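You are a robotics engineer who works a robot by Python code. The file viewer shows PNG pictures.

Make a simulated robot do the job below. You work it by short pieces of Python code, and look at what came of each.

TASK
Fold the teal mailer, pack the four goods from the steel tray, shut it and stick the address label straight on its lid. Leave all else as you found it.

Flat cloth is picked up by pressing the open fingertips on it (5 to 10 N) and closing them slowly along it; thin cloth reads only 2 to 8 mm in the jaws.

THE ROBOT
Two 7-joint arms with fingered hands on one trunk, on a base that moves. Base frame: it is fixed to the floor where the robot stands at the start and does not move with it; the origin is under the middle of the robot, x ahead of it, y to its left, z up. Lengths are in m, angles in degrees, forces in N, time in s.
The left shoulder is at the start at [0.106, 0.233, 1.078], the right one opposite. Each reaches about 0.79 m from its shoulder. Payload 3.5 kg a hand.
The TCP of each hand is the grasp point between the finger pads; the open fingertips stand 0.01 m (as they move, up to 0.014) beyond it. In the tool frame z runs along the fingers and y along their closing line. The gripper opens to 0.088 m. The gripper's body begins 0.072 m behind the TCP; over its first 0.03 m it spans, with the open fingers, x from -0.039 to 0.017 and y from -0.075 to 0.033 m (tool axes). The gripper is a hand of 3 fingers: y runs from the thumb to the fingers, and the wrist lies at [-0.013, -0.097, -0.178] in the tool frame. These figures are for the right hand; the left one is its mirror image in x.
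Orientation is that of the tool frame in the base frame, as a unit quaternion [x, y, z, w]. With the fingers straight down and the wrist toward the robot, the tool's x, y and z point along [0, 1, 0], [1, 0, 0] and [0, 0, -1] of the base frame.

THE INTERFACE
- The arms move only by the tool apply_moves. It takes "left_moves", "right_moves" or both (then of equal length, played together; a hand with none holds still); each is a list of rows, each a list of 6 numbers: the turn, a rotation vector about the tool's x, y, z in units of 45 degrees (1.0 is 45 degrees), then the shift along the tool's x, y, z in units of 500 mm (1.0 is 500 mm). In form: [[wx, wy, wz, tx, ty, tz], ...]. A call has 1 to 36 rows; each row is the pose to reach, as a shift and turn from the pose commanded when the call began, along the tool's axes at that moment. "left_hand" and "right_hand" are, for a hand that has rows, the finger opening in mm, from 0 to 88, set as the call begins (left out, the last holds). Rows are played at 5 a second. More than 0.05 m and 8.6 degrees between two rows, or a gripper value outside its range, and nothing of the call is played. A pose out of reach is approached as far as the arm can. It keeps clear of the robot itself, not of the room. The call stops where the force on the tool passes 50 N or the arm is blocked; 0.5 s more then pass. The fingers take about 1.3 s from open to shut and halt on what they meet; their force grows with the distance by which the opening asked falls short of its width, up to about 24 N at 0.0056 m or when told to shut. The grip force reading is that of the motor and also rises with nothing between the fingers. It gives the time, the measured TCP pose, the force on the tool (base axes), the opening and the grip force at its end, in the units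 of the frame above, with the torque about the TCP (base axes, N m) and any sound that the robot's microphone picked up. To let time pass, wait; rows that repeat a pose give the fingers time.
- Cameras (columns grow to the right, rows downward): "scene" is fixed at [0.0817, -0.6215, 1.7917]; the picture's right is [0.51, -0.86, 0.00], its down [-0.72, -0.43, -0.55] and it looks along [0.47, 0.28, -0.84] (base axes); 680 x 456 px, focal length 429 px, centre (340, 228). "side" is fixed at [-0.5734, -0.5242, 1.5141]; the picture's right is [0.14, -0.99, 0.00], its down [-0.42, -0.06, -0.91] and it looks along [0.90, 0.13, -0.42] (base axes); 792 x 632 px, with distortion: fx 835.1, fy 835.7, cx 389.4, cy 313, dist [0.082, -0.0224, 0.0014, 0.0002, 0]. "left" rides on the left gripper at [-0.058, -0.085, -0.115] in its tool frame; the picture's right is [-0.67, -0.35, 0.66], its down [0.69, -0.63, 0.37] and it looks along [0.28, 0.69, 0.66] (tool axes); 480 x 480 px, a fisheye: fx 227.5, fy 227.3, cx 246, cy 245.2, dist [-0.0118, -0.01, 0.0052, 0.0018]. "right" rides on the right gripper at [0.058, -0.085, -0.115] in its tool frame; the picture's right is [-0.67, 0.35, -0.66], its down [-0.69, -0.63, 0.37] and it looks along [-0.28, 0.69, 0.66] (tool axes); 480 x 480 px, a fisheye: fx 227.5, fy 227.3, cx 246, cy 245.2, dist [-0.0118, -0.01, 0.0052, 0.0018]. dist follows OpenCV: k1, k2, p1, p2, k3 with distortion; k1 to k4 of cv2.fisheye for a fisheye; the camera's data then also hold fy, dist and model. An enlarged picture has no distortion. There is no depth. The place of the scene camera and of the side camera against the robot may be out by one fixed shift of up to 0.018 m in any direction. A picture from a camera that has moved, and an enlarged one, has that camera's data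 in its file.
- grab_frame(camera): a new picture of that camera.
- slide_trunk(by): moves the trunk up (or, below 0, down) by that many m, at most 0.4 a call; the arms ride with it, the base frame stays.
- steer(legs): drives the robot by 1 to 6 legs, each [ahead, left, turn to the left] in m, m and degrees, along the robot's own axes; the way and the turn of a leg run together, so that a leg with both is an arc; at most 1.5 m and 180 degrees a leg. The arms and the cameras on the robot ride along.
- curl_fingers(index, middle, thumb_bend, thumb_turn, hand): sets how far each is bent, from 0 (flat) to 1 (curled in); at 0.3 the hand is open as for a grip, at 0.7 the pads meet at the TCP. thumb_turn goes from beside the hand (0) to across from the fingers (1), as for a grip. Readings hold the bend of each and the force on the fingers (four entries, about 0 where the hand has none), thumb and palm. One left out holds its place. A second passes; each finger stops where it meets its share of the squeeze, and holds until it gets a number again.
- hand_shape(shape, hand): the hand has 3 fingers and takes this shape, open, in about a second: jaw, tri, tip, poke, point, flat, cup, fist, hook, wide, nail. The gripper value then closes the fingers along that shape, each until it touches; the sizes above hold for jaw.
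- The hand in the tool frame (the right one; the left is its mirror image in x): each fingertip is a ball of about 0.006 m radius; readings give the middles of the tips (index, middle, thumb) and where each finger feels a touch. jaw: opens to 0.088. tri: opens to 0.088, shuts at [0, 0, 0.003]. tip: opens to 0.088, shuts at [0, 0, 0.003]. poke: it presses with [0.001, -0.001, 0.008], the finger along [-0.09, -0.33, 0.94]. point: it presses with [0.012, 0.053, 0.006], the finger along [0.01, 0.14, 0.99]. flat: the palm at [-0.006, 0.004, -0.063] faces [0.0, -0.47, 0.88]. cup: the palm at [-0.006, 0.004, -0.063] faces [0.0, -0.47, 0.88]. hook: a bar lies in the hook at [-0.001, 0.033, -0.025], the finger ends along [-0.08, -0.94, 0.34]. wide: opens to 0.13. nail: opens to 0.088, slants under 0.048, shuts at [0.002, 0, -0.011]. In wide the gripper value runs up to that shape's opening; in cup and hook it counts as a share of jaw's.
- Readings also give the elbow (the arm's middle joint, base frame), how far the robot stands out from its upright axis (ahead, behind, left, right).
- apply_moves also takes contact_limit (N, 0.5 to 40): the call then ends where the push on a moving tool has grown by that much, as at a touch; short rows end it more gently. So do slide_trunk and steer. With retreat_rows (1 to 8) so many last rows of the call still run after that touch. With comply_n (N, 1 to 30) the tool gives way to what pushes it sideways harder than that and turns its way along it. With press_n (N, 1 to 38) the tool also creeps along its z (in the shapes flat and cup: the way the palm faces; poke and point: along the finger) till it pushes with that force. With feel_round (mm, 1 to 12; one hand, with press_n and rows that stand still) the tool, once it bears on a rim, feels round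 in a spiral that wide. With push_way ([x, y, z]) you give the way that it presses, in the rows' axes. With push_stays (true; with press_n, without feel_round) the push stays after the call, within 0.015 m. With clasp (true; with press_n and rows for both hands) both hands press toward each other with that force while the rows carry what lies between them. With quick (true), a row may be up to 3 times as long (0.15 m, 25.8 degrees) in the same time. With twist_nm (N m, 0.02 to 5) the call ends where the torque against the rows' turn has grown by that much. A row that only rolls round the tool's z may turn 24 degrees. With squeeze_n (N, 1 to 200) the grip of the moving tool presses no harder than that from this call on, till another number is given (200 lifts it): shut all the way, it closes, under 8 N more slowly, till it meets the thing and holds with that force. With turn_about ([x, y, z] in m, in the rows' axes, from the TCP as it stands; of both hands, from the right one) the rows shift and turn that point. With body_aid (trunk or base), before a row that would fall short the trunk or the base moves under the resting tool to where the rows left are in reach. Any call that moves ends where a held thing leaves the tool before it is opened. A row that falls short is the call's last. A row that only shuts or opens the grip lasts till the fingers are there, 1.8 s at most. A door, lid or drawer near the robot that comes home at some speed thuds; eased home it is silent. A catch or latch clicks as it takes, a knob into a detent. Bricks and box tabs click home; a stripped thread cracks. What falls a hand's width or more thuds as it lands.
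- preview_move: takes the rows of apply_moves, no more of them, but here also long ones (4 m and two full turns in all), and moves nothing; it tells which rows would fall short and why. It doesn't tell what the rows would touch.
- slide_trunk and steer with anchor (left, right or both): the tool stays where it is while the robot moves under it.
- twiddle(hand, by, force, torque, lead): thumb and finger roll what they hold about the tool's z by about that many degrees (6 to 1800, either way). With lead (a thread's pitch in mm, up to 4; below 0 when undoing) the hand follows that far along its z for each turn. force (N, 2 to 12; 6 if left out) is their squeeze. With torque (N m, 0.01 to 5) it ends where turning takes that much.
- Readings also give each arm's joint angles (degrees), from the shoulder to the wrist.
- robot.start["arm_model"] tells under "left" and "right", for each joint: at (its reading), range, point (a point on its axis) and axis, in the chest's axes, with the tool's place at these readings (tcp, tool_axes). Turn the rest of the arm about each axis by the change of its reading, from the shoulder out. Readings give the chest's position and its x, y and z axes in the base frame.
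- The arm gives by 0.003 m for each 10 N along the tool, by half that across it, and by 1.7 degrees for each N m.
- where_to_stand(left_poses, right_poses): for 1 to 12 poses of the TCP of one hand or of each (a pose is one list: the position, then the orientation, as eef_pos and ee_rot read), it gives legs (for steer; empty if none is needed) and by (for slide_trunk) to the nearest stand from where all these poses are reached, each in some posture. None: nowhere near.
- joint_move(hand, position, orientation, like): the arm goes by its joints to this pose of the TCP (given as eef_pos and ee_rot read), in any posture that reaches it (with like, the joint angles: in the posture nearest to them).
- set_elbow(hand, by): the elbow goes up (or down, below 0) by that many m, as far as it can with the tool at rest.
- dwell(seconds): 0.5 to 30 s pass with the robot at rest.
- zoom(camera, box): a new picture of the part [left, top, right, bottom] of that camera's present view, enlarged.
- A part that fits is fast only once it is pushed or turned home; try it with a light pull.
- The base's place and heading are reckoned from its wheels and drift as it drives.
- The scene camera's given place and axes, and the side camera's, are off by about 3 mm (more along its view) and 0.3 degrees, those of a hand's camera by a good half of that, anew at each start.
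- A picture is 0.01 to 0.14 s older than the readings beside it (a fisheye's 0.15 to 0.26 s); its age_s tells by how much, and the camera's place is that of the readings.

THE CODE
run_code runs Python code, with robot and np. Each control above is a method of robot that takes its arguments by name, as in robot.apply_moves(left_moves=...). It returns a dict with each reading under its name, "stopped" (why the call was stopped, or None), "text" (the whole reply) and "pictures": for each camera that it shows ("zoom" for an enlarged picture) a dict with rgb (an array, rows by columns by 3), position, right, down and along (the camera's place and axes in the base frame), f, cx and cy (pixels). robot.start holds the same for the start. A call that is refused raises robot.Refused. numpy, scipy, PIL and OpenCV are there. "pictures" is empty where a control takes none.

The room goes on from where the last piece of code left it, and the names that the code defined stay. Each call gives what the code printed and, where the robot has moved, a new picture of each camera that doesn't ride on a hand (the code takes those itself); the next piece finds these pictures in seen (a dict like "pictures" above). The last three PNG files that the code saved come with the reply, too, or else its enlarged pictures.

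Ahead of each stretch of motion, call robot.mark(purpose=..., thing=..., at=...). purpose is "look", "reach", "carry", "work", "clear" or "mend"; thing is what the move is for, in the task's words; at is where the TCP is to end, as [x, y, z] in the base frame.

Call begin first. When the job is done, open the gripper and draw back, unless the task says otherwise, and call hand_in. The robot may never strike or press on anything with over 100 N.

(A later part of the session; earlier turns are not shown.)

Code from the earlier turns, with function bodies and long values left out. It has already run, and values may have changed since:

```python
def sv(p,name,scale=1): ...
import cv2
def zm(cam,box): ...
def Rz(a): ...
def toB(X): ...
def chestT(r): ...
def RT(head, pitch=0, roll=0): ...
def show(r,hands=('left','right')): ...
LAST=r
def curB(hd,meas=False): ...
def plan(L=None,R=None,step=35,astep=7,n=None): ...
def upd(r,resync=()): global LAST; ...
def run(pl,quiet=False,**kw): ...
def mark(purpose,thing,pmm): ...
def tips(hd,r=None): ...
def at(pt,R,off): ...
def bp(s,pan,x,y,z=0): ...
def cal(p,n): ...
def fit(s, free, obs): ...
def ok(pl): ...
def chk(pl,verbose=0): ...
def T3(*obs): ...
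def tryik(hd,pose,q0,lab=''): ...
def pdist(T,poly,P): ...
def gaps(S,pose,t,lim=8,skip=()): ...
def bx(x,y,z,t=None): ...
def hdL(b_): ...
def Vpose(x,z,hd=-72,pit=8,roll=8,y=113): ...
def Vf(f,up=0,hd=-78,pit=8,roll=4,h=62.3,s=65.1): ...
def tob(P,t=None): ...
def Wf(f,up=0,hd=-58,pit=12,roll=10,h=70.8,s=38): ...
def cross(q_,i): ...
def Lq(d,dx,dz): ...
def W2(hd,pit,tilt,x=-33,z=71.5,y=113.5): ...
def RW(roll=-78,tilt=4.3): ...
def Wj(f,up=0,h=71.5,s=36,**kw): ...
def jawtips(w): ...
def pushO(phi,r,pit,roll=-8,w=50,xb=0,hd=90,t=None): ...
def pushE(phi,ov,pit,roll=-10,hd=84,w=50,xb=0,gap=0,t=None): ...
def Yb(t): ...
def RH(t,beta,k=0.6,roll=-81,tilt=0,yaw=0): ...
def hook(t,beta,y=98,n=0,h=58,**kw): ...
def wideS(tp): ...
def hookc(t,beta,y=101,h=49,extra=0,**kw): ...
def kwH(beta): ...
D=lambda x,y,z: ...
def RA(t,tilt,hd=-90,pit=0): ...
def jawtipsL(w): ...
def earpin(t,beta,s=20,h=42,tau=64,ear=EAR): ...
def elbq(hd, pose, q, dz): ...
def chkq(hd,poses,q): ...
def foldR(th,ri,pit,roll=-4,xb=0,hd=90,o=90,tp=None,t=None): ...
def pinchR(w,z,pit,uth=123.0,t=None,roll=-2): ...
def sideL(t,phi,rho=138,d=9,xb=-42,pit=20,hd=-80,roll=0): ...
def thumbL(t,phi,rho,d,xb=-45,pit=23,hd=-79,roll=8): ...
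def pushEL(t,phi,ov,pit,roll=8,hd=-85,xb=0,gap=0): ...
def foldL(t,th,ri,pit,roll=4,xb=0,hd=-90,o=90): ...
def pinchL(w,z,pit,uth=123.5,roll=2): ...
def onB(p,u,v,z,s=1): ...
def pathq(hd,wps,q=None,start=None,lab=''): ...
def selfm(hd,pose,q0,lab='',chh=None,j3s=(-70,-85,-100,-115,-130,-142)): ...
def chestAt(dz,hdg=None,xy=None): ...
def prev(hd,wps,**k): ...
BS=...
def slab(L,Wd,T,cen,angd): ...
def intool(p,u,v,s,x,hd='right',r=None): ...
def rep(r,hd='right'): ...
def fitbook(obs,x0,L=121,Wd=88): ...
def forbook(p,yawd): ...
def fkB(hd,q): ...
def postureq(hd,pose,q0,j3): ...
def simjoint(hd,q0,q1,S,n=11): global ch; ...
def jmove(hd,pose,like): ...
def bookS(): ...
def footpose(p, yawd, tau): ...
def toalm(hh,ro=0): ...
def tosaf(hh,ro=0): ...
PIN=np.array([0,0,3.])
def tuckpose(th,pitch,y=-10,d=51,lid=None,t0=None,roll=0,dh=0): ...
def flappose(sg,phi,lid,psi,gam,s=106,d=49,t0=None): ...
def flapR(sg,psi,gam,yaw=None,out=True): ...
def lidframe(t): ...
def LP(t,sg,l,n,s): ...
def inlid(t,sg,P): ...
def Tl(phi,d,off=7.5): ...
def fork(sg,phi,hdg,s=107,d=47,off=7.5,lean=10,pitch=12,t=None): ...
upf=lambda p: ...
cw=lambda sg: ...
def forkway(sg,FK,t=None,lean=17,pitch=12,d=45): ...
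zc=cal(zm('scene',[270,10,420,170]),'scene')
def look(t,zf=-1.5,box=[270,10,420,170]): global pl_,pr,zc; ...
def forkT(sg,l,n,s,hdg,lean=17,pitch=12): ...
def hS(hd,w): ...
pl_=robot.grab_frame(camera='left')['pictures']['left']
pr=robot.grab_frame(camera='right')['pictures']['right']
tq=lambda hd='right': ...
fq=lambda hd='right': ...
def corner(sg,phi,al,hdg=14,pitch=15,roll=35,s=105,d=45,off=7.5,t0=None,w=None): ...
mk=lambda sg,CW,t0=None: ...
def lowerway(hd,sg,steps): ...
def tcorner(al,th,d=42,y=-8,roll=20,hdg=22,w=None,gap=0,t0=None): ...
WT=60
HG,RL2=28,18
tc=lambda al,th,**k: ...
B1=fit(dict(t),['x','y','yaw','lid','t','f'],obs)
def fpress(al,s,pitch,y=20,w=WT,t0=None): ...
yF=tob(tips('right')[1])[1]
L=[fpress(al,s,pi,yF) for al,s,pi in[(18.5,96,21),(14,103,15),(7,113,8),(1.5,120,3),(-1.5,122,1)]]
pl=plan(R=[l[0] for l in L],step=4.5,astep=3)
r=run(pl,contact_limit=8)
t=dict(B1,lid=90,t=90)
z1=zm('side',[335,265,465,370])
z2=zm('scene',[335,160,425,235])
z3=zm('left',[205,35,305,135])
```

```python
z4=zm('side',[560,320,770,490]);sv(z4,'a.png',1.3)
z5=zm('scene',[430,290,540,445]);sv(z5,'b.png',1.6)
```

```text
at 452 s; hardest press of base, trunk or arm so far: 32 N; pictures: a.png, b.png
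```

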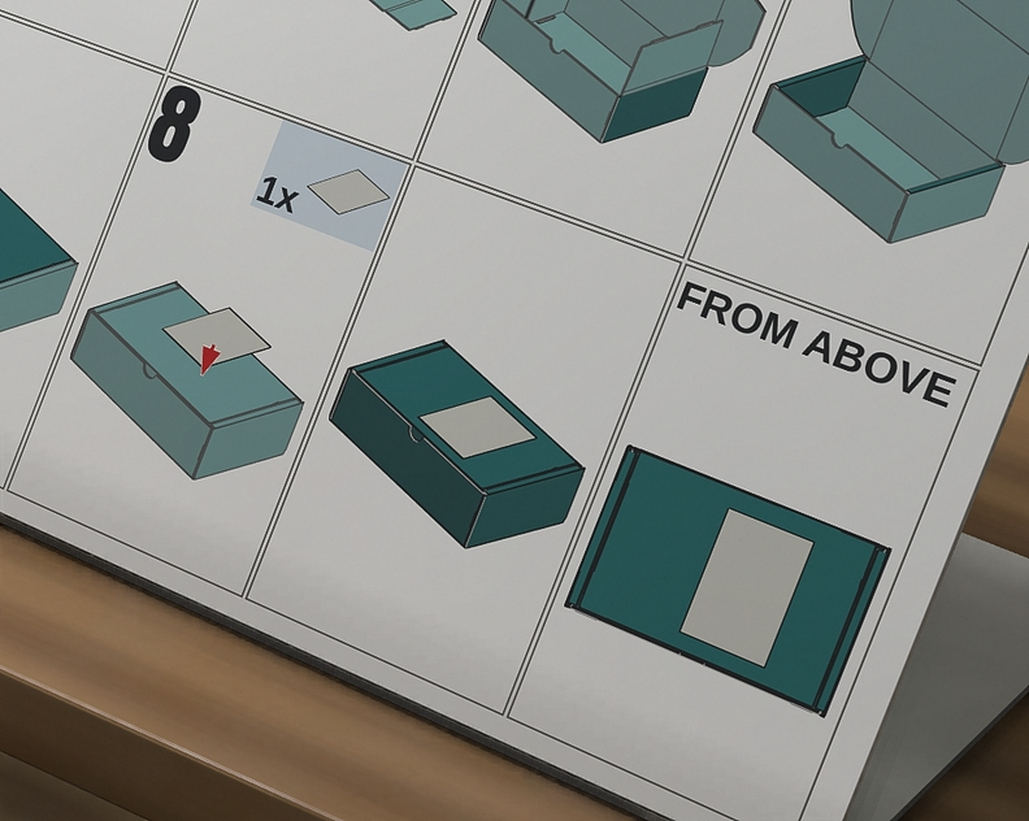

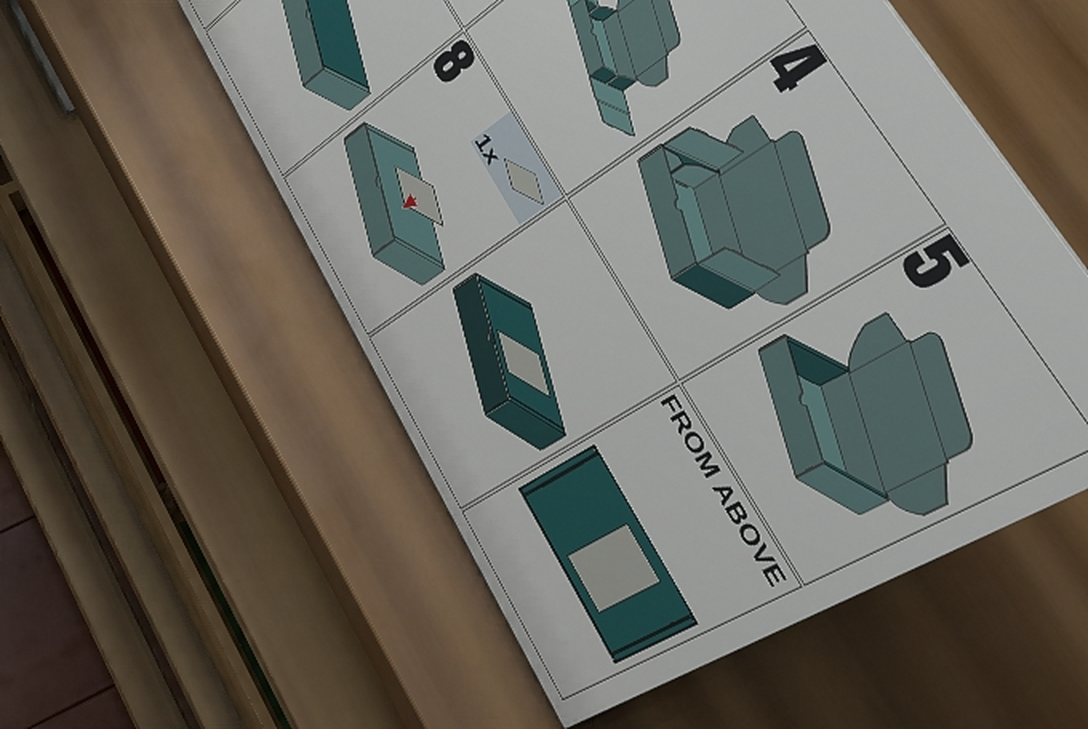

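```python
Hm_=cv2.getPerspectiveTransform(np.float32([(628,446),(890,549),(824,716),(565,606)]),np.float32([(76,117),(76,-117),(-77,-117),(-77,117)]))
print(cv2.perspectiveTransform(np.float32([[(730,508),(814,542),(766,667),(680,631)]]),Hm_).round(1))
Hm_=cv2.getPerspectiveTransform(np.float32([(596,446),(697,624),(615,662),(519,488)]),np.float32([(76,117),(76,-117),(-77,-117),(-77,117)]))
print(cv2.perspectiveTransform(np.float32([[(627,523),(660,581),(599,611),(569,555)]]),Hm_).round(1))
c1,c2=cal(z1,'side'),cal(z2,'scene')
LC={}
for nm,a,b,c in [('FL',(86,235),None,(588,297)),('FR',(205,337),(160,273),(608,149)),('BR',(574,252),(438,254),(318,455)),('BL',(443,156),(413,110),(276,594))]:
    ob=[(c1,1,*a)]+([(c2,1,*b)] if b else [])
    print(nm,'fixed',T3(*ob) if b else None,'with hand',T3(*ob,(z3,1.8,*c)));LC[nm]=T3(*ob,(z3,1.8,*c))[0]
print('bar',T3((c1,1,304,336),(c2,1,223,293)),T3((c1,1,146,204),(c2,1,198,103)))
for a,b in(('FL','FR'),('BL','BR'),('FL','BL'),('FR','BR')):
    d=LC[b]-LC[a];print(a,b,np.linalg.norm(d).round(1),np.degrees(np.arctan2(d[1],d[0])).round(1))
obs=[(pr,2,'f',-144.5,113,-1.5,307,396),(pr,2,'f',-144.5,-113,-1.5,641,837),(pr,2,'b',142.5,113,-1.5,527,352),(pl_,2,'lid',142.5,105.5,-3,680,806),(pl_,2,'lid',142.5,-105.5,-3,433,360),(pl_,2,'b',142.5,113,-1.5,696,838),(pr,2,'lid',288.5,105.5,-3,329,403),(pr,2,'lid',288.5,-105.5,-3,645,817),(zc,1.6,'f',-144.5,113,-1.5,234,459)]
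B1=fit(dict(t),['x','y','yaw','lid','b','f'],obs);print(bx(-80,117,0,B1),bx(-80,-117,0,B1))
```

```text
[[[ 58.2  16.7]
  [ 57.7 -58. ]
  [-57.7 -59.1]
  [-57.8  17.9]]]
[[[ 57.4  20.8]
  [ 57.7 -55.4]
  [-58.4 -55.9]
  [-56.8  18.4]]]
FL fixed None with hand (array([ -75.1, -351.5,   77.2]), [0.0003, 0.0003])
FR fixed (array([ -98.5, -421.1,   76. ]), [0.0003, 0.0003]) with hand (array([-100.2, -422.7,   77.8]), [0.0005, 0.0012, 0.0009])
BR fixed (array([   8.7, -460.1,   77.2]), [0.0001, 0.0001]) with hand (array([   6.3, -462. ,   79. ]), [0.0004, 0.0015, 0.0013])
BL fixed (array([  35.4, -388.1,   76.8]), [0.0004, 0.0004]) with hand (array([  32.8, -390.4,   78.8]), [0.0004, 0.0017, 0.0014])
bar (array([ -79.5, -440.2,   75.6]), [0.0005, 0.0005]) (array([ -45.6, -346.4,   75.7]), [0.0002, 0.0002])
FL FR 75.5 -109.4
BL BR 76.3 -110.3
FL BL 114.7 -19.8
FR BR 113.5 -20.3
{'x': -35.3, 'y': -101.7, 'yaw': 18.0, 'lid': 86.9, 'b': 93.1, 'f': 83.7} res [0.4 2.  3.9 2.2 1.  0.7 0.5 0.7 0.7]
[-147.5395  -15.1477    0.    ] [ -75.2295 -237.695     0.    ]
at 452 s; hardest press of base, trunk or arm so far: 32 N; pictures: none, as the robot has not moved
```

```python
BS.update(B1);BS.update(dL=90,dR=90,t=90,b=91.5,lid=88.5);Y0=BS['yaw']
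LH=-20.0;LF=np.array([-87.3,-386.8,77.]);lu=Rz(np.radians(LH))@[1,0,0]
def labpose(front,head,pitch,dep=12,roll=0): return at(front+Rz(np.radians(head))@[dep,0,0],RT(head+180,pitch,roll),PIN)
for dz in (-0.02,0.04,0.09):
  ch=chestAt(dz);print('--- chest',(toB(ch[0])*1000).round())
  for pit in (-42,):
    pk=labpose(LF,LH,pit)
    selfm('right',pk,[90,43,-60,100,100,-50,-50],'pick %d'%pit,j3s=(-60,-80,-100,-120))
    for yaw in (8,18):
        Bt=dict(BS,x=17,y=-85,yaw=yaw);pp=labpose(bx(-57,-19,90,Bt),yaw,pit)
        selfm('right',pp,[90,43,-60,100,100,-50,-50],'place yaw %d'%yaw,j3s=(-60,-80,-100))
ch=chestT(LAST)
```

```text
--- chest [-418. -326.  302.]
pick -42
   err 5 [  64.   53.  -56.  141.  126. -133.    6.] elb [ -10. -619.  226.] wr [-110. -354.  275.] {'card': 70}
   err 7 [  85.   60.  -78.  141.  115. -105.   -7.] elb [   4. -614.  317.] wr [-108. -353.  275.] {'card': 105}
   err 7 [ 106.   60. -102.  141.  108.  -82.  -15.] elb [  -1. -589.  399.] wr [-108. -353.  275.] {}
   err 5 [ 127.   53. -124.  141.  103.  -58.  -21.] elb [ -27. -543.  476.] wr [-110. -355.  275.] {}
place yaw 8
   err 0 [  84.   11.  -60.   85.  114. -129.  -38.] elb [ -29. -383.  238.] wr [ -75. -104.  289.] {}
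   err 0 [ 100.   17.  -80.   85.  119. -101.  -49.] elb [ -18. -384.  322.] wr [ -75. -104.  289.] {}
   err 0 [ 116.   17. -100.   85.  128.  -78.  -60.] elb [ -40. -367.  399.] wr [ -75. -104.  289.] {}
place yaw 18
   err 0 [  83.   14.  -60.   89.  114. -128.  -48.] elb [ -22. -398.  237.] wr [ -70. -120.  289.] {}
   err 0 [  99.   20.  -80.   89.  118. -100.  -59.] elb [ -10. -399.  323.] wr [ -70. -120.  289.] {}
   err 0 [ 116.   20. -100.   89.  126.  -76.  -70.] elb [ -32. -382.  402.] wr [ -70. -120.  289.] {}
--- chest [-443. -335.  364.]
pick -42
   err 0 [  50.   49.  -60.  134.  107. -127.   -8.] elb [ -58. -642.  244.] wr [-118. -362.  276.] {'card': 121}
   err 0 [  68.   55.  -80.  135.  100. -103.  -13.] elb [ -28. -631.  325.] wr [-118. -362.  276.] {}
   err 0 [  87.   55. -100.  135.   95.  -84.  -16.] elb [ -17. -603.  397.] wr [-118. -362.  276.] {}
   err 0 [ 105.   49. -120.  134.   90.  -63.  -17.] elb [ -22. -554.  468.] wr [-118. -362.  276.] {}
place yaw 8
   err 0 [  72.    6.  -60.   75.   99. -121.  -52.] elb [ -73. -390.  262.] wr [ -75. -104.  289.] {}
   err 0 [ 87.  11. -80.  75. 109. -98. -57.] elb [ -52. -387.  334.] wr [ -75. -104.  289.] {}
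   err 0 [ 102.   11. -100.   75.  121.  -77.  -65.] elb [ -60. -367.  404.] wr [ -75. -104.  289.] {}
place yaw 18
   err 0 [  71.    9.  -60.   79.  100. -121.  -61.] elb [ -66. -406.  259.] wr [ -70. -120.  289.] {}
   err 0 [ 86.  15. -80.  79. 108. -97. -66.] elb [ -43. -403.  334.] wr [ -70. -120.  289.] {}
   err 0 [ 101.   15. -100.   79.  119.  -75.  -74.] elb [ -52. -382.  407.] wr [ -70. -120.  289.] {}
--- chest [-464. -342.  416.]
pick -42
   err 0 [  39.   44.  -60.  125.   94. -123.  -20.] elb [-103. -649.  258.] wr [-118. -362.  276.] {}
   err 0 [  57.   50.  -80.  125.   91. -101.  -21.] elb [ -61. -638.  334.] wr [-118. -362.  276.] {}
   err 0 [  75.   50. -100.  125.   88.  -82.  -21.] elb [ -38. -607.  405.] wr [-118. -362.  276.] {}
   err 0 [  93.   44. -120.  125.   84.  -61.  -20.] elb [ -33. -553.  474.] wr [-118. -362.  276.] {}
place yaw 8
   err 0 [  64.    0.  -60.   63.   88. -112.  -65.] elb [-113. -389.  293.] wr [ -75. -104.  289.] {}
   err 0 [ 77.   5. -80.  63. 101. -94. -66.] elb [ -90. -385.  350.] wr [ -75. -104.  289.] {}
   err 0 [  90.    5. -100.   63.  116.  -76.  -71.] elb [ -90. -366.  407.] wr [ -75. -104.  289.] {}
place yaw 18
   err 0 [  63.    3.  -60.   68.   88. -112.  -74.] elb [-106. -405.  288.] wr [ -70. -120.  289.] {}
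   err 0 [ 76.   9. -80.  68. 101. -93. -75.] elb [ -80. -401.  349.] wr [ -70. -120.  289.] {}
   err 0 [  89.    9. -100.   68.  114.  -74.  -81.] elb [ -79. -381.  410.] wr [ -70. -120.  289.] {}
at 452 s; hardest press of base, trunk or arm so far: 32 N; pictures: none, as the robot has not moved
```

```python
Bo=dict(BS,x=-30.4,y=-97.8,yaw=16.2)
print([tob(x,Bo).round(1) for x in tips('left')])
jt=jawtips(WT);Rp=RT(Y0+HG,24,RL2);c0=curB('right')
w1=(c0[0]+D(-3,0,9),RT(Y0+HG,5,RL2))
w2=at(bx(-97,-8,60),Rp,jt[2]);w3=at(bx(-85.5,-8,57,Bo),Rp,jt[2])
for w in(w1,w2): print(gaps(hS('right',WT),w,BS,12))
print(gaps(hS('right',WT),w3,Bo,12))
Bn=dict(Bo,x=18,y=-88,yaw=9.0)
def carry(ps,A,B,u):
    M=dict(A,x=A['x']+(B['x']-A['x'])*u,y=A['y']+(B['y']-A['y'])*u,yaw=A['yaw']+(B['yaw']-A['yaw'])*u)
    return bx(*tob(ps[0],A),M),Rz(np.radians(M['yaw']-A['yaw']))@ps[1]
pa_=plan(R=[w1,w2],step=9,astep=5)['right'];pb_=[(w2[0]+(w3[0]-w2[0])*u,Rp) for u in(.33,.67,1)]
us=np.linspace(0,1,9)[1:];cL=curB('left')
pl={'right':pa_+pb_+[carry(w3,Bo,Bn,u) for u in us],'left':[cL]*(len(pa_)+3)+[carry(cL,Bo,Bn,u) for u in us]}
chk(pl,4);print(ok(pl),bx(-80,117,0,Bn),bx(78,-117,0,Bn))
```

```text
[array([ 79.8, -27. ,  55. ]), array([ 94.5, -25.8,  54.2]), array([80.9, 56.8, 56.5])]
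{'lid:middleT': 12}
{'f:thumbT': 8, 'f:thumb': 9, 'lid:middleT': 9}
{'f:thumbT': -3, 'f:thumb': -2, 'lid:indexT': 9, 'lid:middleT': 6, 'lid:middle': 11, 'lid:thumbT': 10, 'lid:thumb': 8, 't:thumbT': 4, 't:thumb': 5}
   0 [-110. -118.   92.] [ 109.   34. -101.  125.   52.  -61.  138.] [   2. -452.  387.]
   4 [-102. -117.   77.] [  96.   33. -103.  129.   26.  -81.  149.] [  13. -465.  315.]
   8 [ -82. -105.   74.] [  97.   33. -103.  125.   25.  -76.  148.] [  12. -464.  319.]
   12 [-58. -97.  74.] [  97.   32. -102.  121.   27.  -76.  148.] [  12. -461.  320.]
right n 16 err 0.0 margin 15 (4, 4) maxstep 7 end q [  97.   32. -102.  118.   28.  -75.  148.] elb [  11. -458.  320.] {}
   0 [ 44. -60.  58.] [ 68.  43. -51.  79. 122. -83. -26.] [-247.  129.  219.]
   4 [ 44. -60.  58.] [ 68.  43. -51.  79. 122. -83. -26.] [-247.  129.  219.]
   8 [ 51. -60.  58.] [ 69.  42. -51.  77. 123. -84. -27.] [-241.  124.  220.]
   12 [ 77. -60.  58.] [ 73.  36. -51.  64. 126. -89. -34.] [-216.   98.  225.]
left n 16 err 0.0 margin 35 (5, 15) maxstep 4 end q [ 76.  31. -51.  53. 129. -93. -40.] elb [-196.   74.  232.] {}
True [-79.3179  15.0448   0.    ] [ 113.3425 -191.3576    0.    ]
at 452 s; hardest press of base, trunk or arm so far: 32 N; pictures: scene, side
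```

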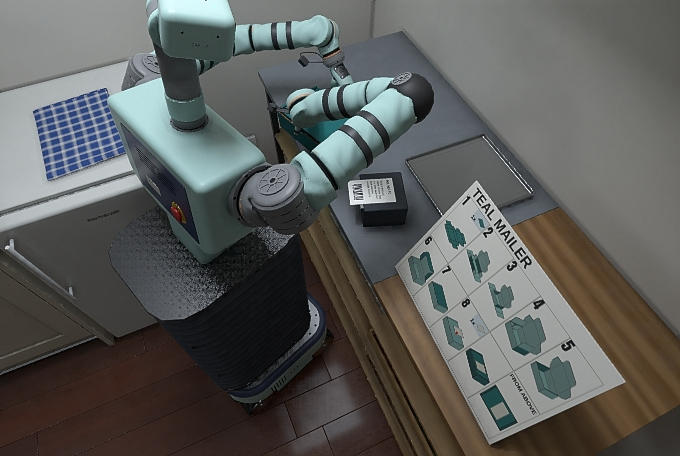

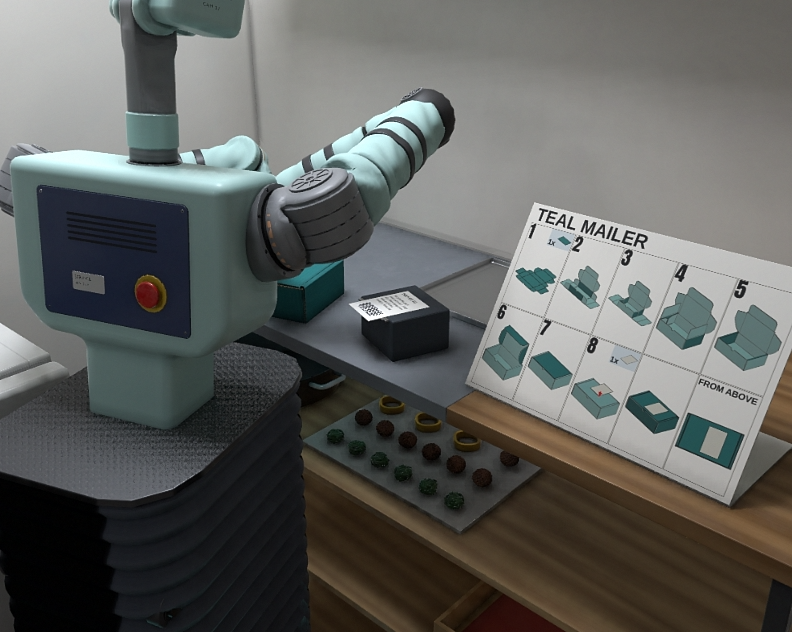

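```python
w2=at(bx(-97,15,60),Rp,jt[2]);w3=at(bx(-86,15,56,Bo),Rp,jt[2])
Bn=dict(Bo,x=8,y=-90,yaw=10.0)
pa_=plan(R=[w1,w2],step=10,astep=5)['right'];pb_=[(w2[0]+(w3[0]-w2[0])*u,Rp) for u in(.33,.67,1)]
us=np.linspace(0,1,8)[1:]
pl={'right':pa_+pb_+[carry(w3,Bo,Bn,u) for u in us],'left':[cL]*(len(pa_)+3)+[carry(cL,Bo,Bn,u) for u in us]}
chk(pl);assert ok(pl)
mark('work','shut mailer, back from the table edge',pl['right'][-1][0])
r=run(pl);rep(r);rep(r,'left')
look(Bn)
```

```text
right n 15 err 0.0 margin 18 (4, 2) maxstep 6 end q [  98.   28. -101.  115.   30.  -76.  148.] elb [   6. -436.  318.] {}
left n 15 err 0.0 margin 36 (5, 14) maxstep 3 end q [ 74.  34. -51.  59. 128. -91. -37.] elb [-206.   87.  228.] {}
  ! right off by 2.7 mm 0.6 deg
t 456.7 stopped: None
  right B mm [-56.  -68.5  73. ] F [-1.  -0.3 -0.4] w 59.4 g 0.0 elb [   9. -442.  303.] q [ 94.  28. -98. 116.  29. -78. 145.]
  left B mm [ 87.1 -60.7  59. ] F [ 0.6  0.4 -0.8] w 70.5 g 0.1 elb [-205.   88.  230.] q [ 74.  34. -51.  61. 128. -91. -36.]
   left joints allow a turn about the tool's z of: [30.0, -190.0] | right joints allow a turn about the tool's z of: [70.0, -250.0] | hardest press of base, trunk or arm so far: 32 N | stops so far: 1
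t 456.7 None tips [[5.2, 35.8, 3.1], [-9.7, 35.1, 3.7], [-0.8, -36.2, 2.0]] touch [None, None, [-4.4, -31.9, 3.1]] [0.0, 0.0, 0.1, 0.0, 0.8, 0.0] F [-1.  -0.3 -0.4]
t 456.7 None tips [[-5.6, 41.5, 3.2], [9.1, 41.2, 4.0], [0.3, -42.1, 1.9]] touch [None, None, [-6.5, -43.5, -5.5]] [0.0, 0.1, 0.0, 0.1, 0.5, 0.1] F [ 0.6  0.4 -0.8]
at 457 s; hardest press of base, trunk or arm so far: 32 N; pictures: scene, side, a.png, b.png, c.png
```

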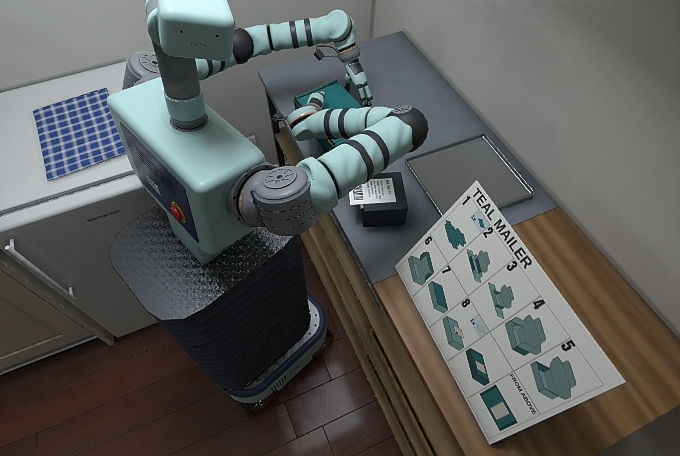

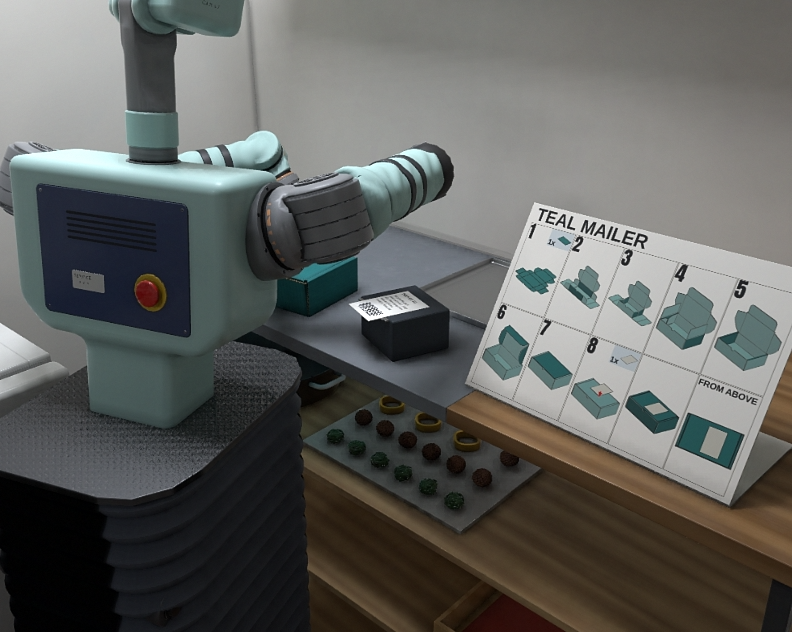

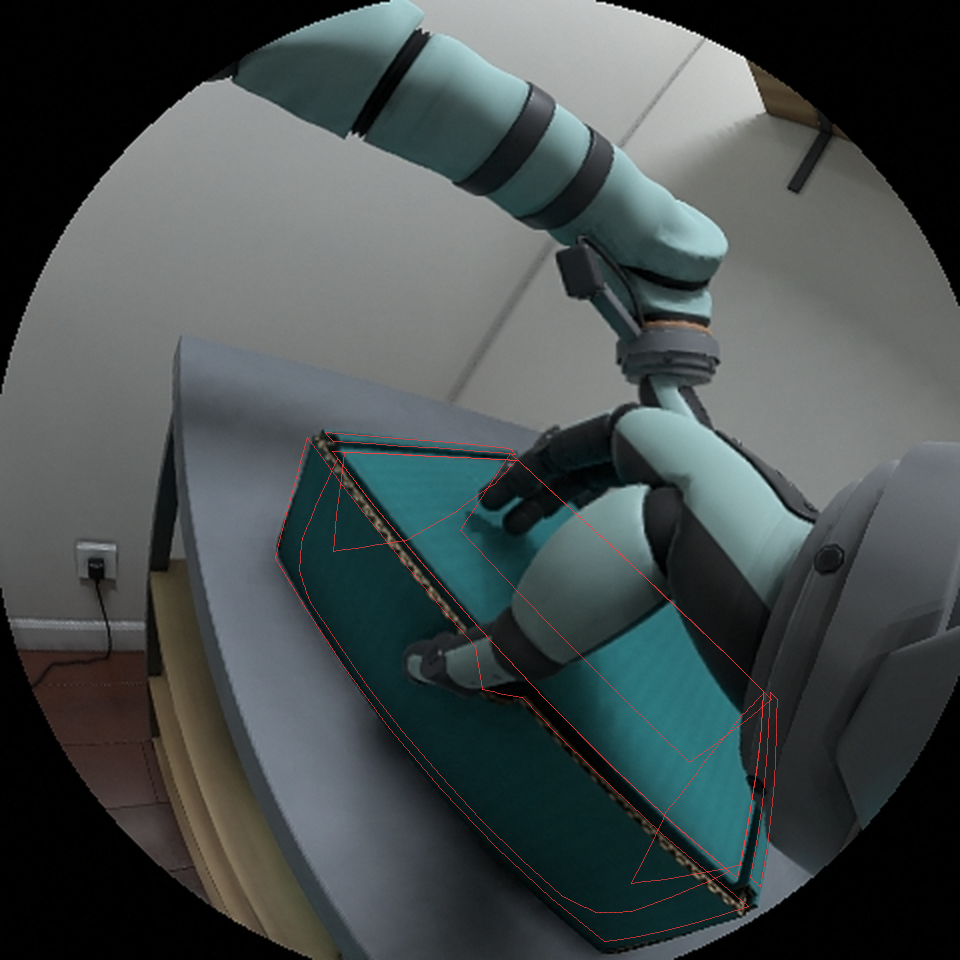

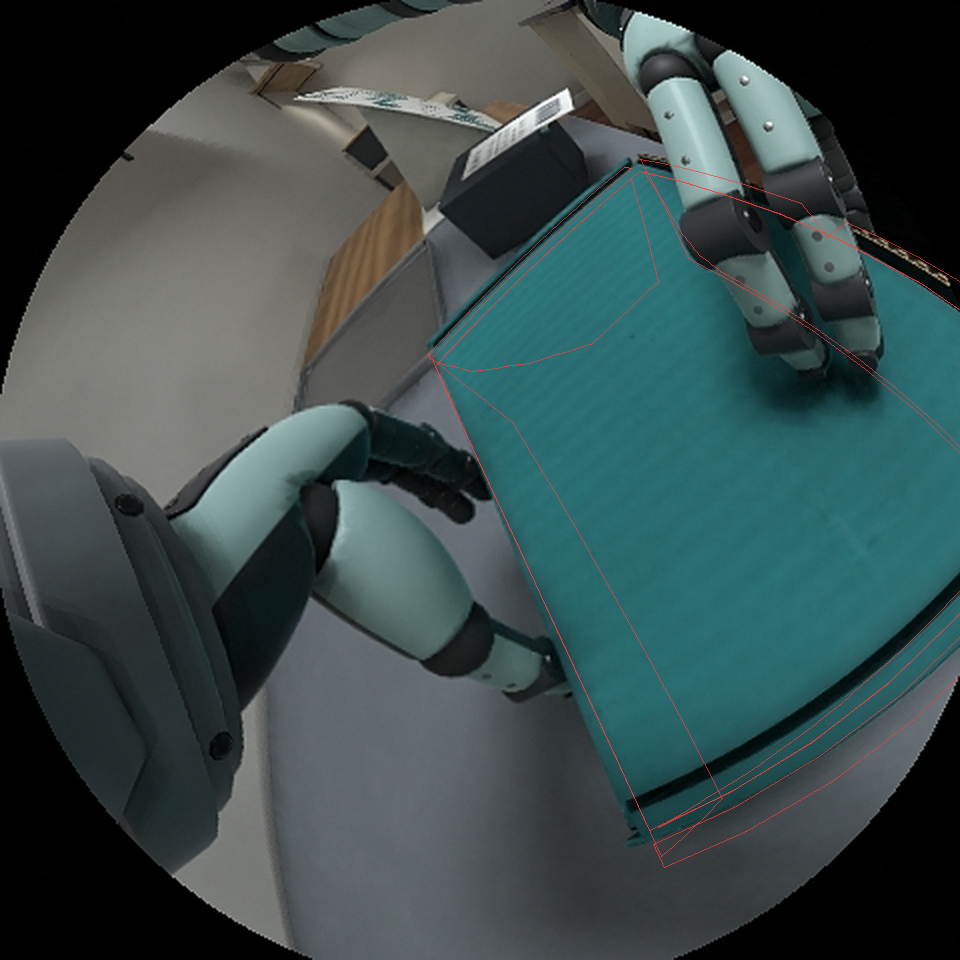

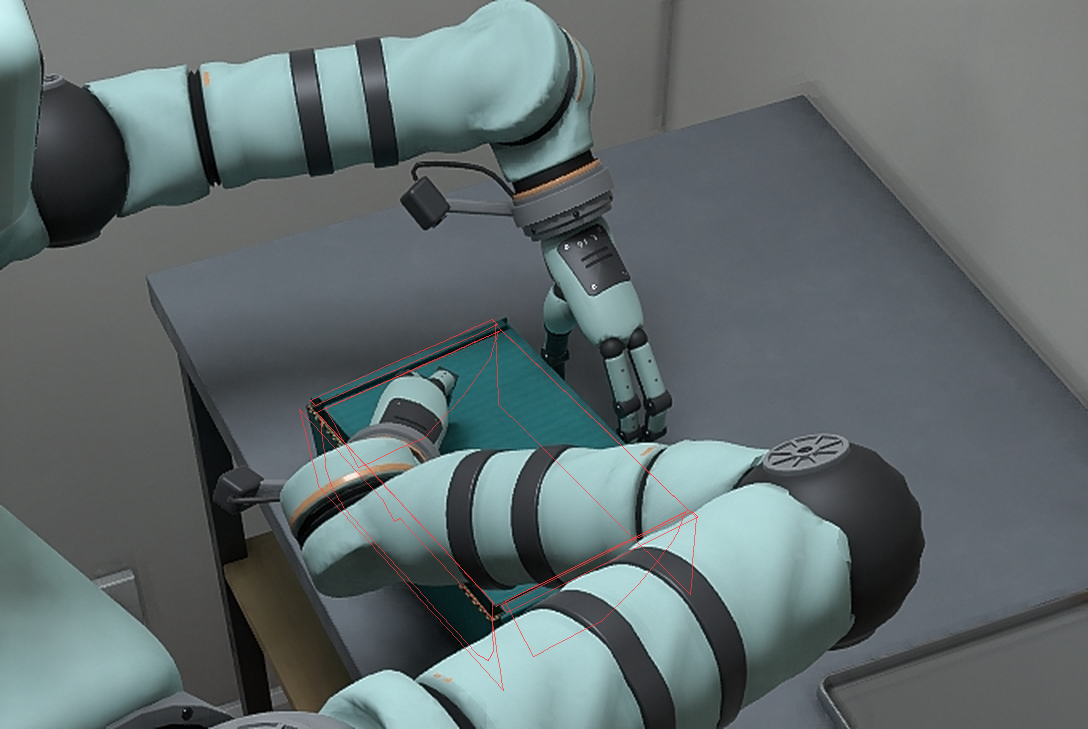

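```python
BS.update(x=10,y=-93,yaw=9.3);Y0=BS['yaw']
cL,cR=curB('left'),curB('right')
pl=plan(L=[(cL[0]+D(6,3,10),cL[1]),(cL[0]+D(4,16,34),cL[1])],R=[(cR[0]+D(-8,-2,6),cR[1]),(cR[0]+D(-10,-14,26),cR[1])],step=16);chk(pl);assert ok(pl)
mark('clear','shut mailer',pl['right'][-1][0]+[0,0,90])
run(pl,quiet=True)
r=robot.slide_trunk(by=0.09);upd(r,('left','right'));show(r);ch=chestT(LAST);print(toB(ch[0])*1000)
look(BS)
```

```text
left n 3 err 0.0 margin 32 (5, 2) maxstep 4 end q [ 77.  36. -50.  59. 132. -95. -35.] elb [-206.   95.  247.] {}
right n 3 err 0.0 margin 22 (4, 2) maxstep 2 end q [ 97.  32. -97. 122.  34. -80. 145.] elb [  11. -456.  322.] {}
  ! left off by 2.6 mm 0.3 deg
  ! right off by 2.5 mm 0.6 deg
t 459.5 stopped: None
  left B mm [ 89.4 -46.2 181.1] F [0.3 0.2 1. ] w 70.1 g 0.1 elb [-210.   43.  332.] q [  72.   24.  -35.   44.  122. -107.  -37.]
  right B mm [-61.8 -84.7 187. ] F [-0.6  0.3 -0.3] w 59.4 g 0.1 elb [ -96. -500.  196.] q [ 47.  17. -54. 116.  29. -84.  89.]
   hardest press of base, trunk or arm so far: 32 N | stops so far: 1
[-441.9269 -333.1275  394.4   ]
at 460 s; hardest press of base, trunk or arm so far: 32 N; pictures: scene, side, a.png, b.png, c.png
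```

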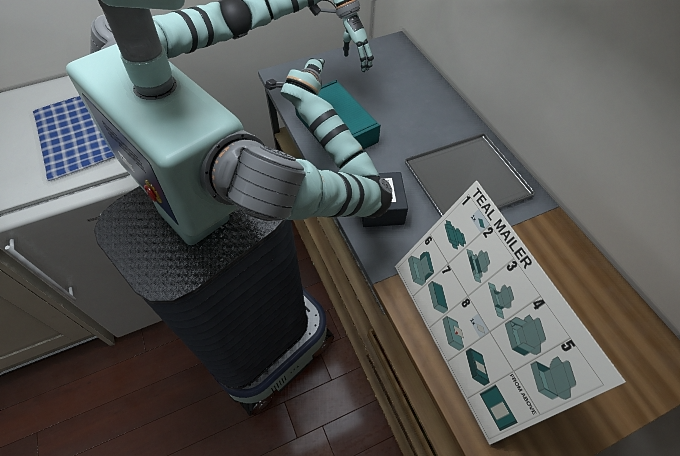

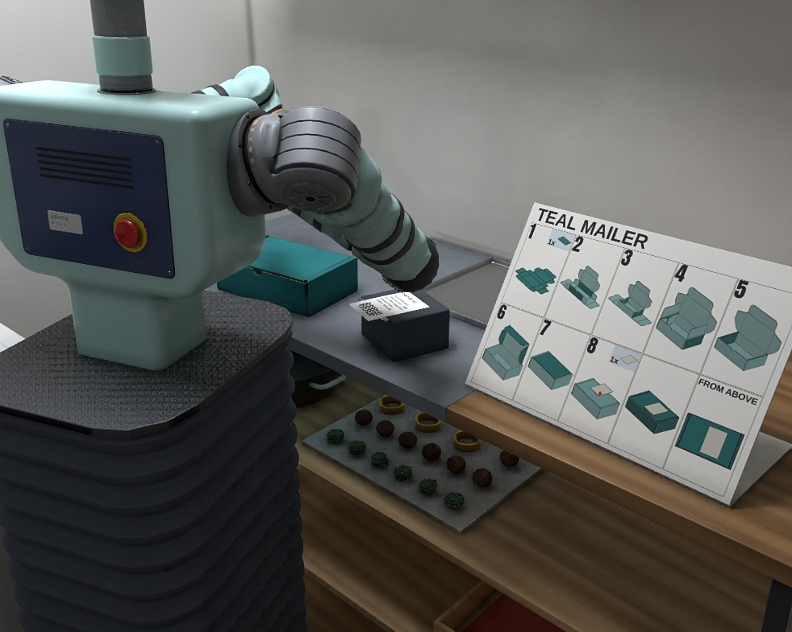

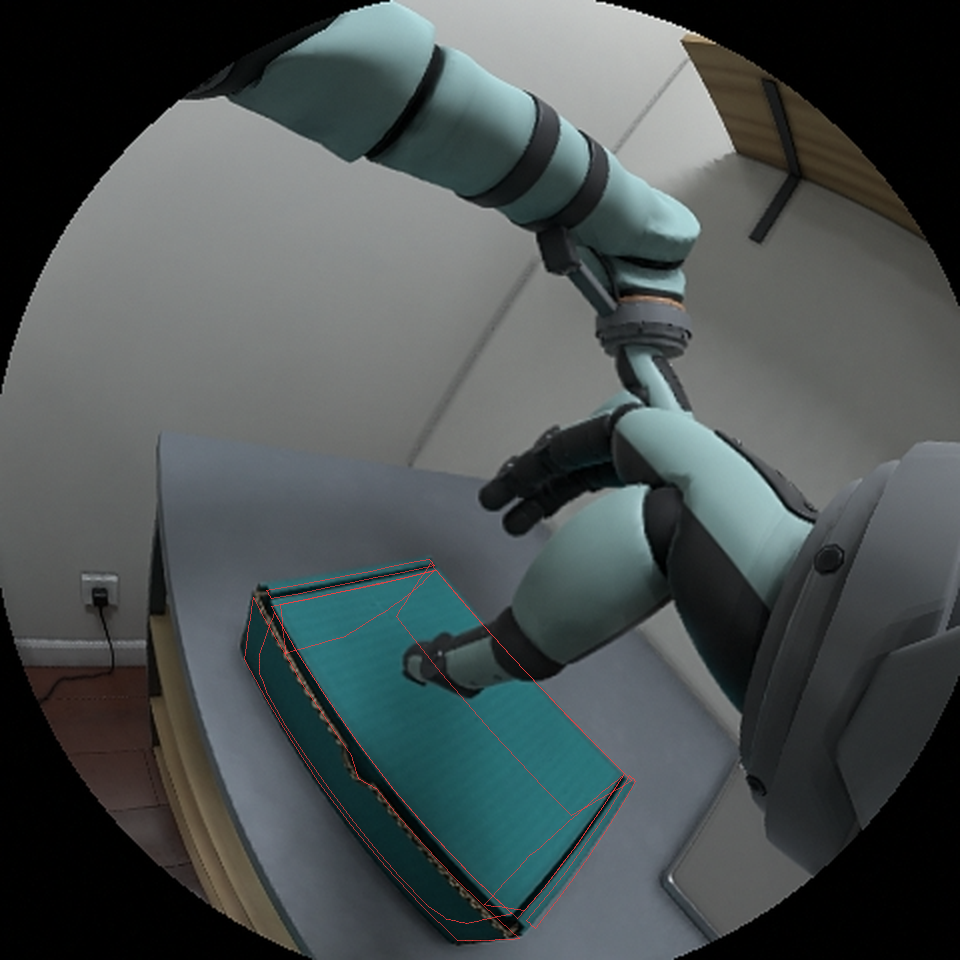

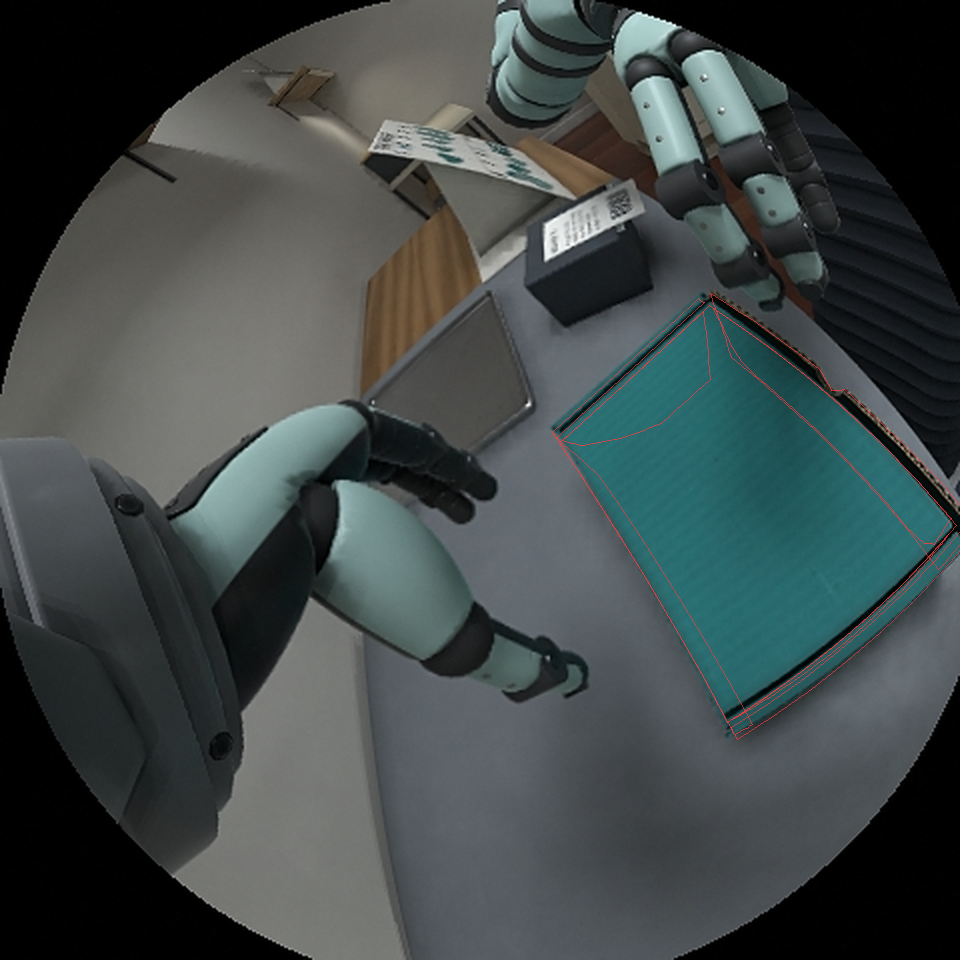

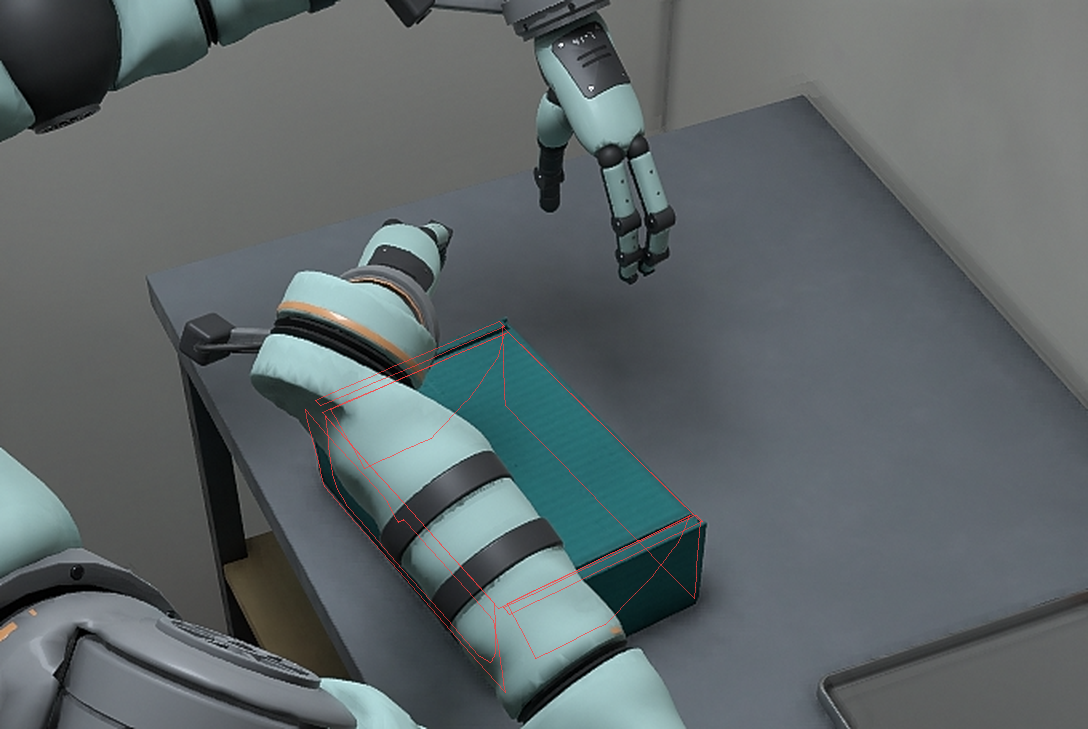

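```python
PITL=-54
pk=labpose(LF,LH,PITL,dep=16);pre=(pk[0]-lu*34+[0,0,22],pk[1])
print(pk[0].round(),pre[0].round())
S=hS('right',28)
def dispgap(S,pose):
    P=np.array([pose[0]+pose[1]@s[0] for s in S]);r=np.array([s[1] for s in S]);Q=(P-[LF[0],LF[1],0])@Rz(np.radians(LH))
    f=lambda lo,hi:np.linalg.norm(np.maximum(0,np.maximum(np.array(lo)-Q,Q-np.array(hi))),axis=1)-r
    return {k:(round(float(v.min()),1),S[int(v.argmin())][2]) for k,v in dict(body=f([33,-60,0],[142,60,76]),bar=f([25,-50,72],[34,50,76]),label=f([0,-38,76.6],[114,38,77.2])).items()}
print(dispgap(S,pre),dispgap(S,(pk[0]-lu*34,pk[1])),dispgap(S,pk),dispgap(hS('right',2),pk))
for j3 in (-85,-100):
    q1=postureq('right',pre,[75,50,-100,125,88,-82,-21],j3);print(q1.round());tryik('right',pre,q1)
    simjoint('right',LAST['right_joint angles'],q1,S,n=9)
    print([dispgap(S,fkB('right',np.array(LAST['right_joint angles'])*(1-u)+q1*u))['label'][0] for u in np.linspace(0.5,1,11)])
```

```text
[ -75. -391.   79.] [-106. -380.  101.]
{'body': (49.5, 'thumbT'), 'bar': (44.1, 'thumbT'), 'label': (23.2, 'indexT')} {'body': (36.8, 'thumbT'), 'bar': (29.7, 'thumbT'), 'label': (11.2, 'thumbT')} {'body': (12.0, 'thumbT'), 'bar': (11.2, 'thumbT'), 'label': (10.0, 'thumbT')} {'body': (8.5, 'thumbT'), 'bar': (2.3, 'thumbT'), 'label': (-0.5, 'thumbT')}
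[  66.   43.  -85.  138.   99. -126.   13.]
 err 0 0 [  66.   43.  -85.  138.   99. -126.   13.] elb [ -25. -576.  313.] wr [-184. -338.  284.] d 264 {'card': 129}
   [-66. -85. 190.] low 173 {} {}
   [ -84. -109.  165.] low 149 {} {}
   [ -97. -140.  143.] low 129 {} {}
   [-106. -176.  124.] low 112 {} {}
   [-111. -216.  109.] low 93 {} {}
   [-113. -257.  100.] low 80 {} {}
   [-112. -299.   96.] low 73 {} {}
   [-109. -341.   96.] low 70 {} {}
   [-106. -380.  101.] low 73 {} {}
[119.1, 103.4, 88.1, 73.5, 60.0, 48.1, 39.0, 34.1, 31.9, 29.0, 23.2]
[  82.   42. -100.  138.   92. -106.   11.]
 err 0 0 [  82.   42. -100.  138.   92. -106.   11.] elb [  -8. -543.  383.] wr [-184. -338.  284.] d 265 {}
   [-66. -85. 190.] low 173 {} {}
   [-94. -99. 171.] low 155 {} {}
   [-114. -123.  150.] low 136 {} {}
   [-126. -155.  130.] low 119 {} {}
   [-130. -194.  113.] low 97 {} {}
   [-129. -237.  100.] low 81 {} {}
   [-123. -284.   94.] low 71 {} {}
   [-115. -332.   94.] low 69 {} {}
   [-106. -380.  101.] low 73 {} {}
[145.0, 128.8, 112.4, 95.9, 79.7, 64.1, 50.1, 39.4, 33.8, 31.5, 23.2]
at 460 s; hardest press of base, trunk or arm so far: 32 N; pictures: none, as the robot has not moved
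```

```python
S=hS('right',60);pre=(pk[0]-lu*32+[0,0,14],pk[1])
q1=postureq('right',pre,[75,50,-100,125,88,-82,-21],-100);print(q1.round())
q0=np.array(LAST['right_joint angles'])
print([min(v[0] for v in dispgap(S,fkB('right',q0*(1-u)+q1*u)).values()) for u in np.linspace(0.3,1,15)],[gaps(S,fkB('right',q0*(1-u)+q1*u),BS,25) for u in np.linspace(0.1,.7,7)])
mark('reach','address label',pre[0])
r=jmove('right',pre,q1)
pr=robot.grab_frame(camera='right')['pictures']['right'];sv(pr,'a.png',2)
zr=zm('right',[60,130,330,400]);sv(zr,'b.png',2)
```

```text
[  80.   42. -100.  137.   91. -107.   10.]
[188.2, 173.7, 158.7, 143.3, 127.6, 111.8, 96.0, 80.5, 65.6, 51.9, 40.7, 34.0, 32.2, 33.4, 33.2] [{}, {}, {}, {}, {}, {}, {}]
t 461.2 stopped: None
  right B mm [-103.5 -380.3   93.2] F [-0.4 -0.1  1. ] w 59.6 g 0.0 elb [  -5. -543.  377.] q [  82.   42. -101.  138.   90. -106.   11.]
   hardest press of base, trunk or arm so far: 32 N | stops so far: 1
at 461 s; hardest press of base, trunk or arm so far: 32 N; pictures: scene, side, a.png, b.png
```

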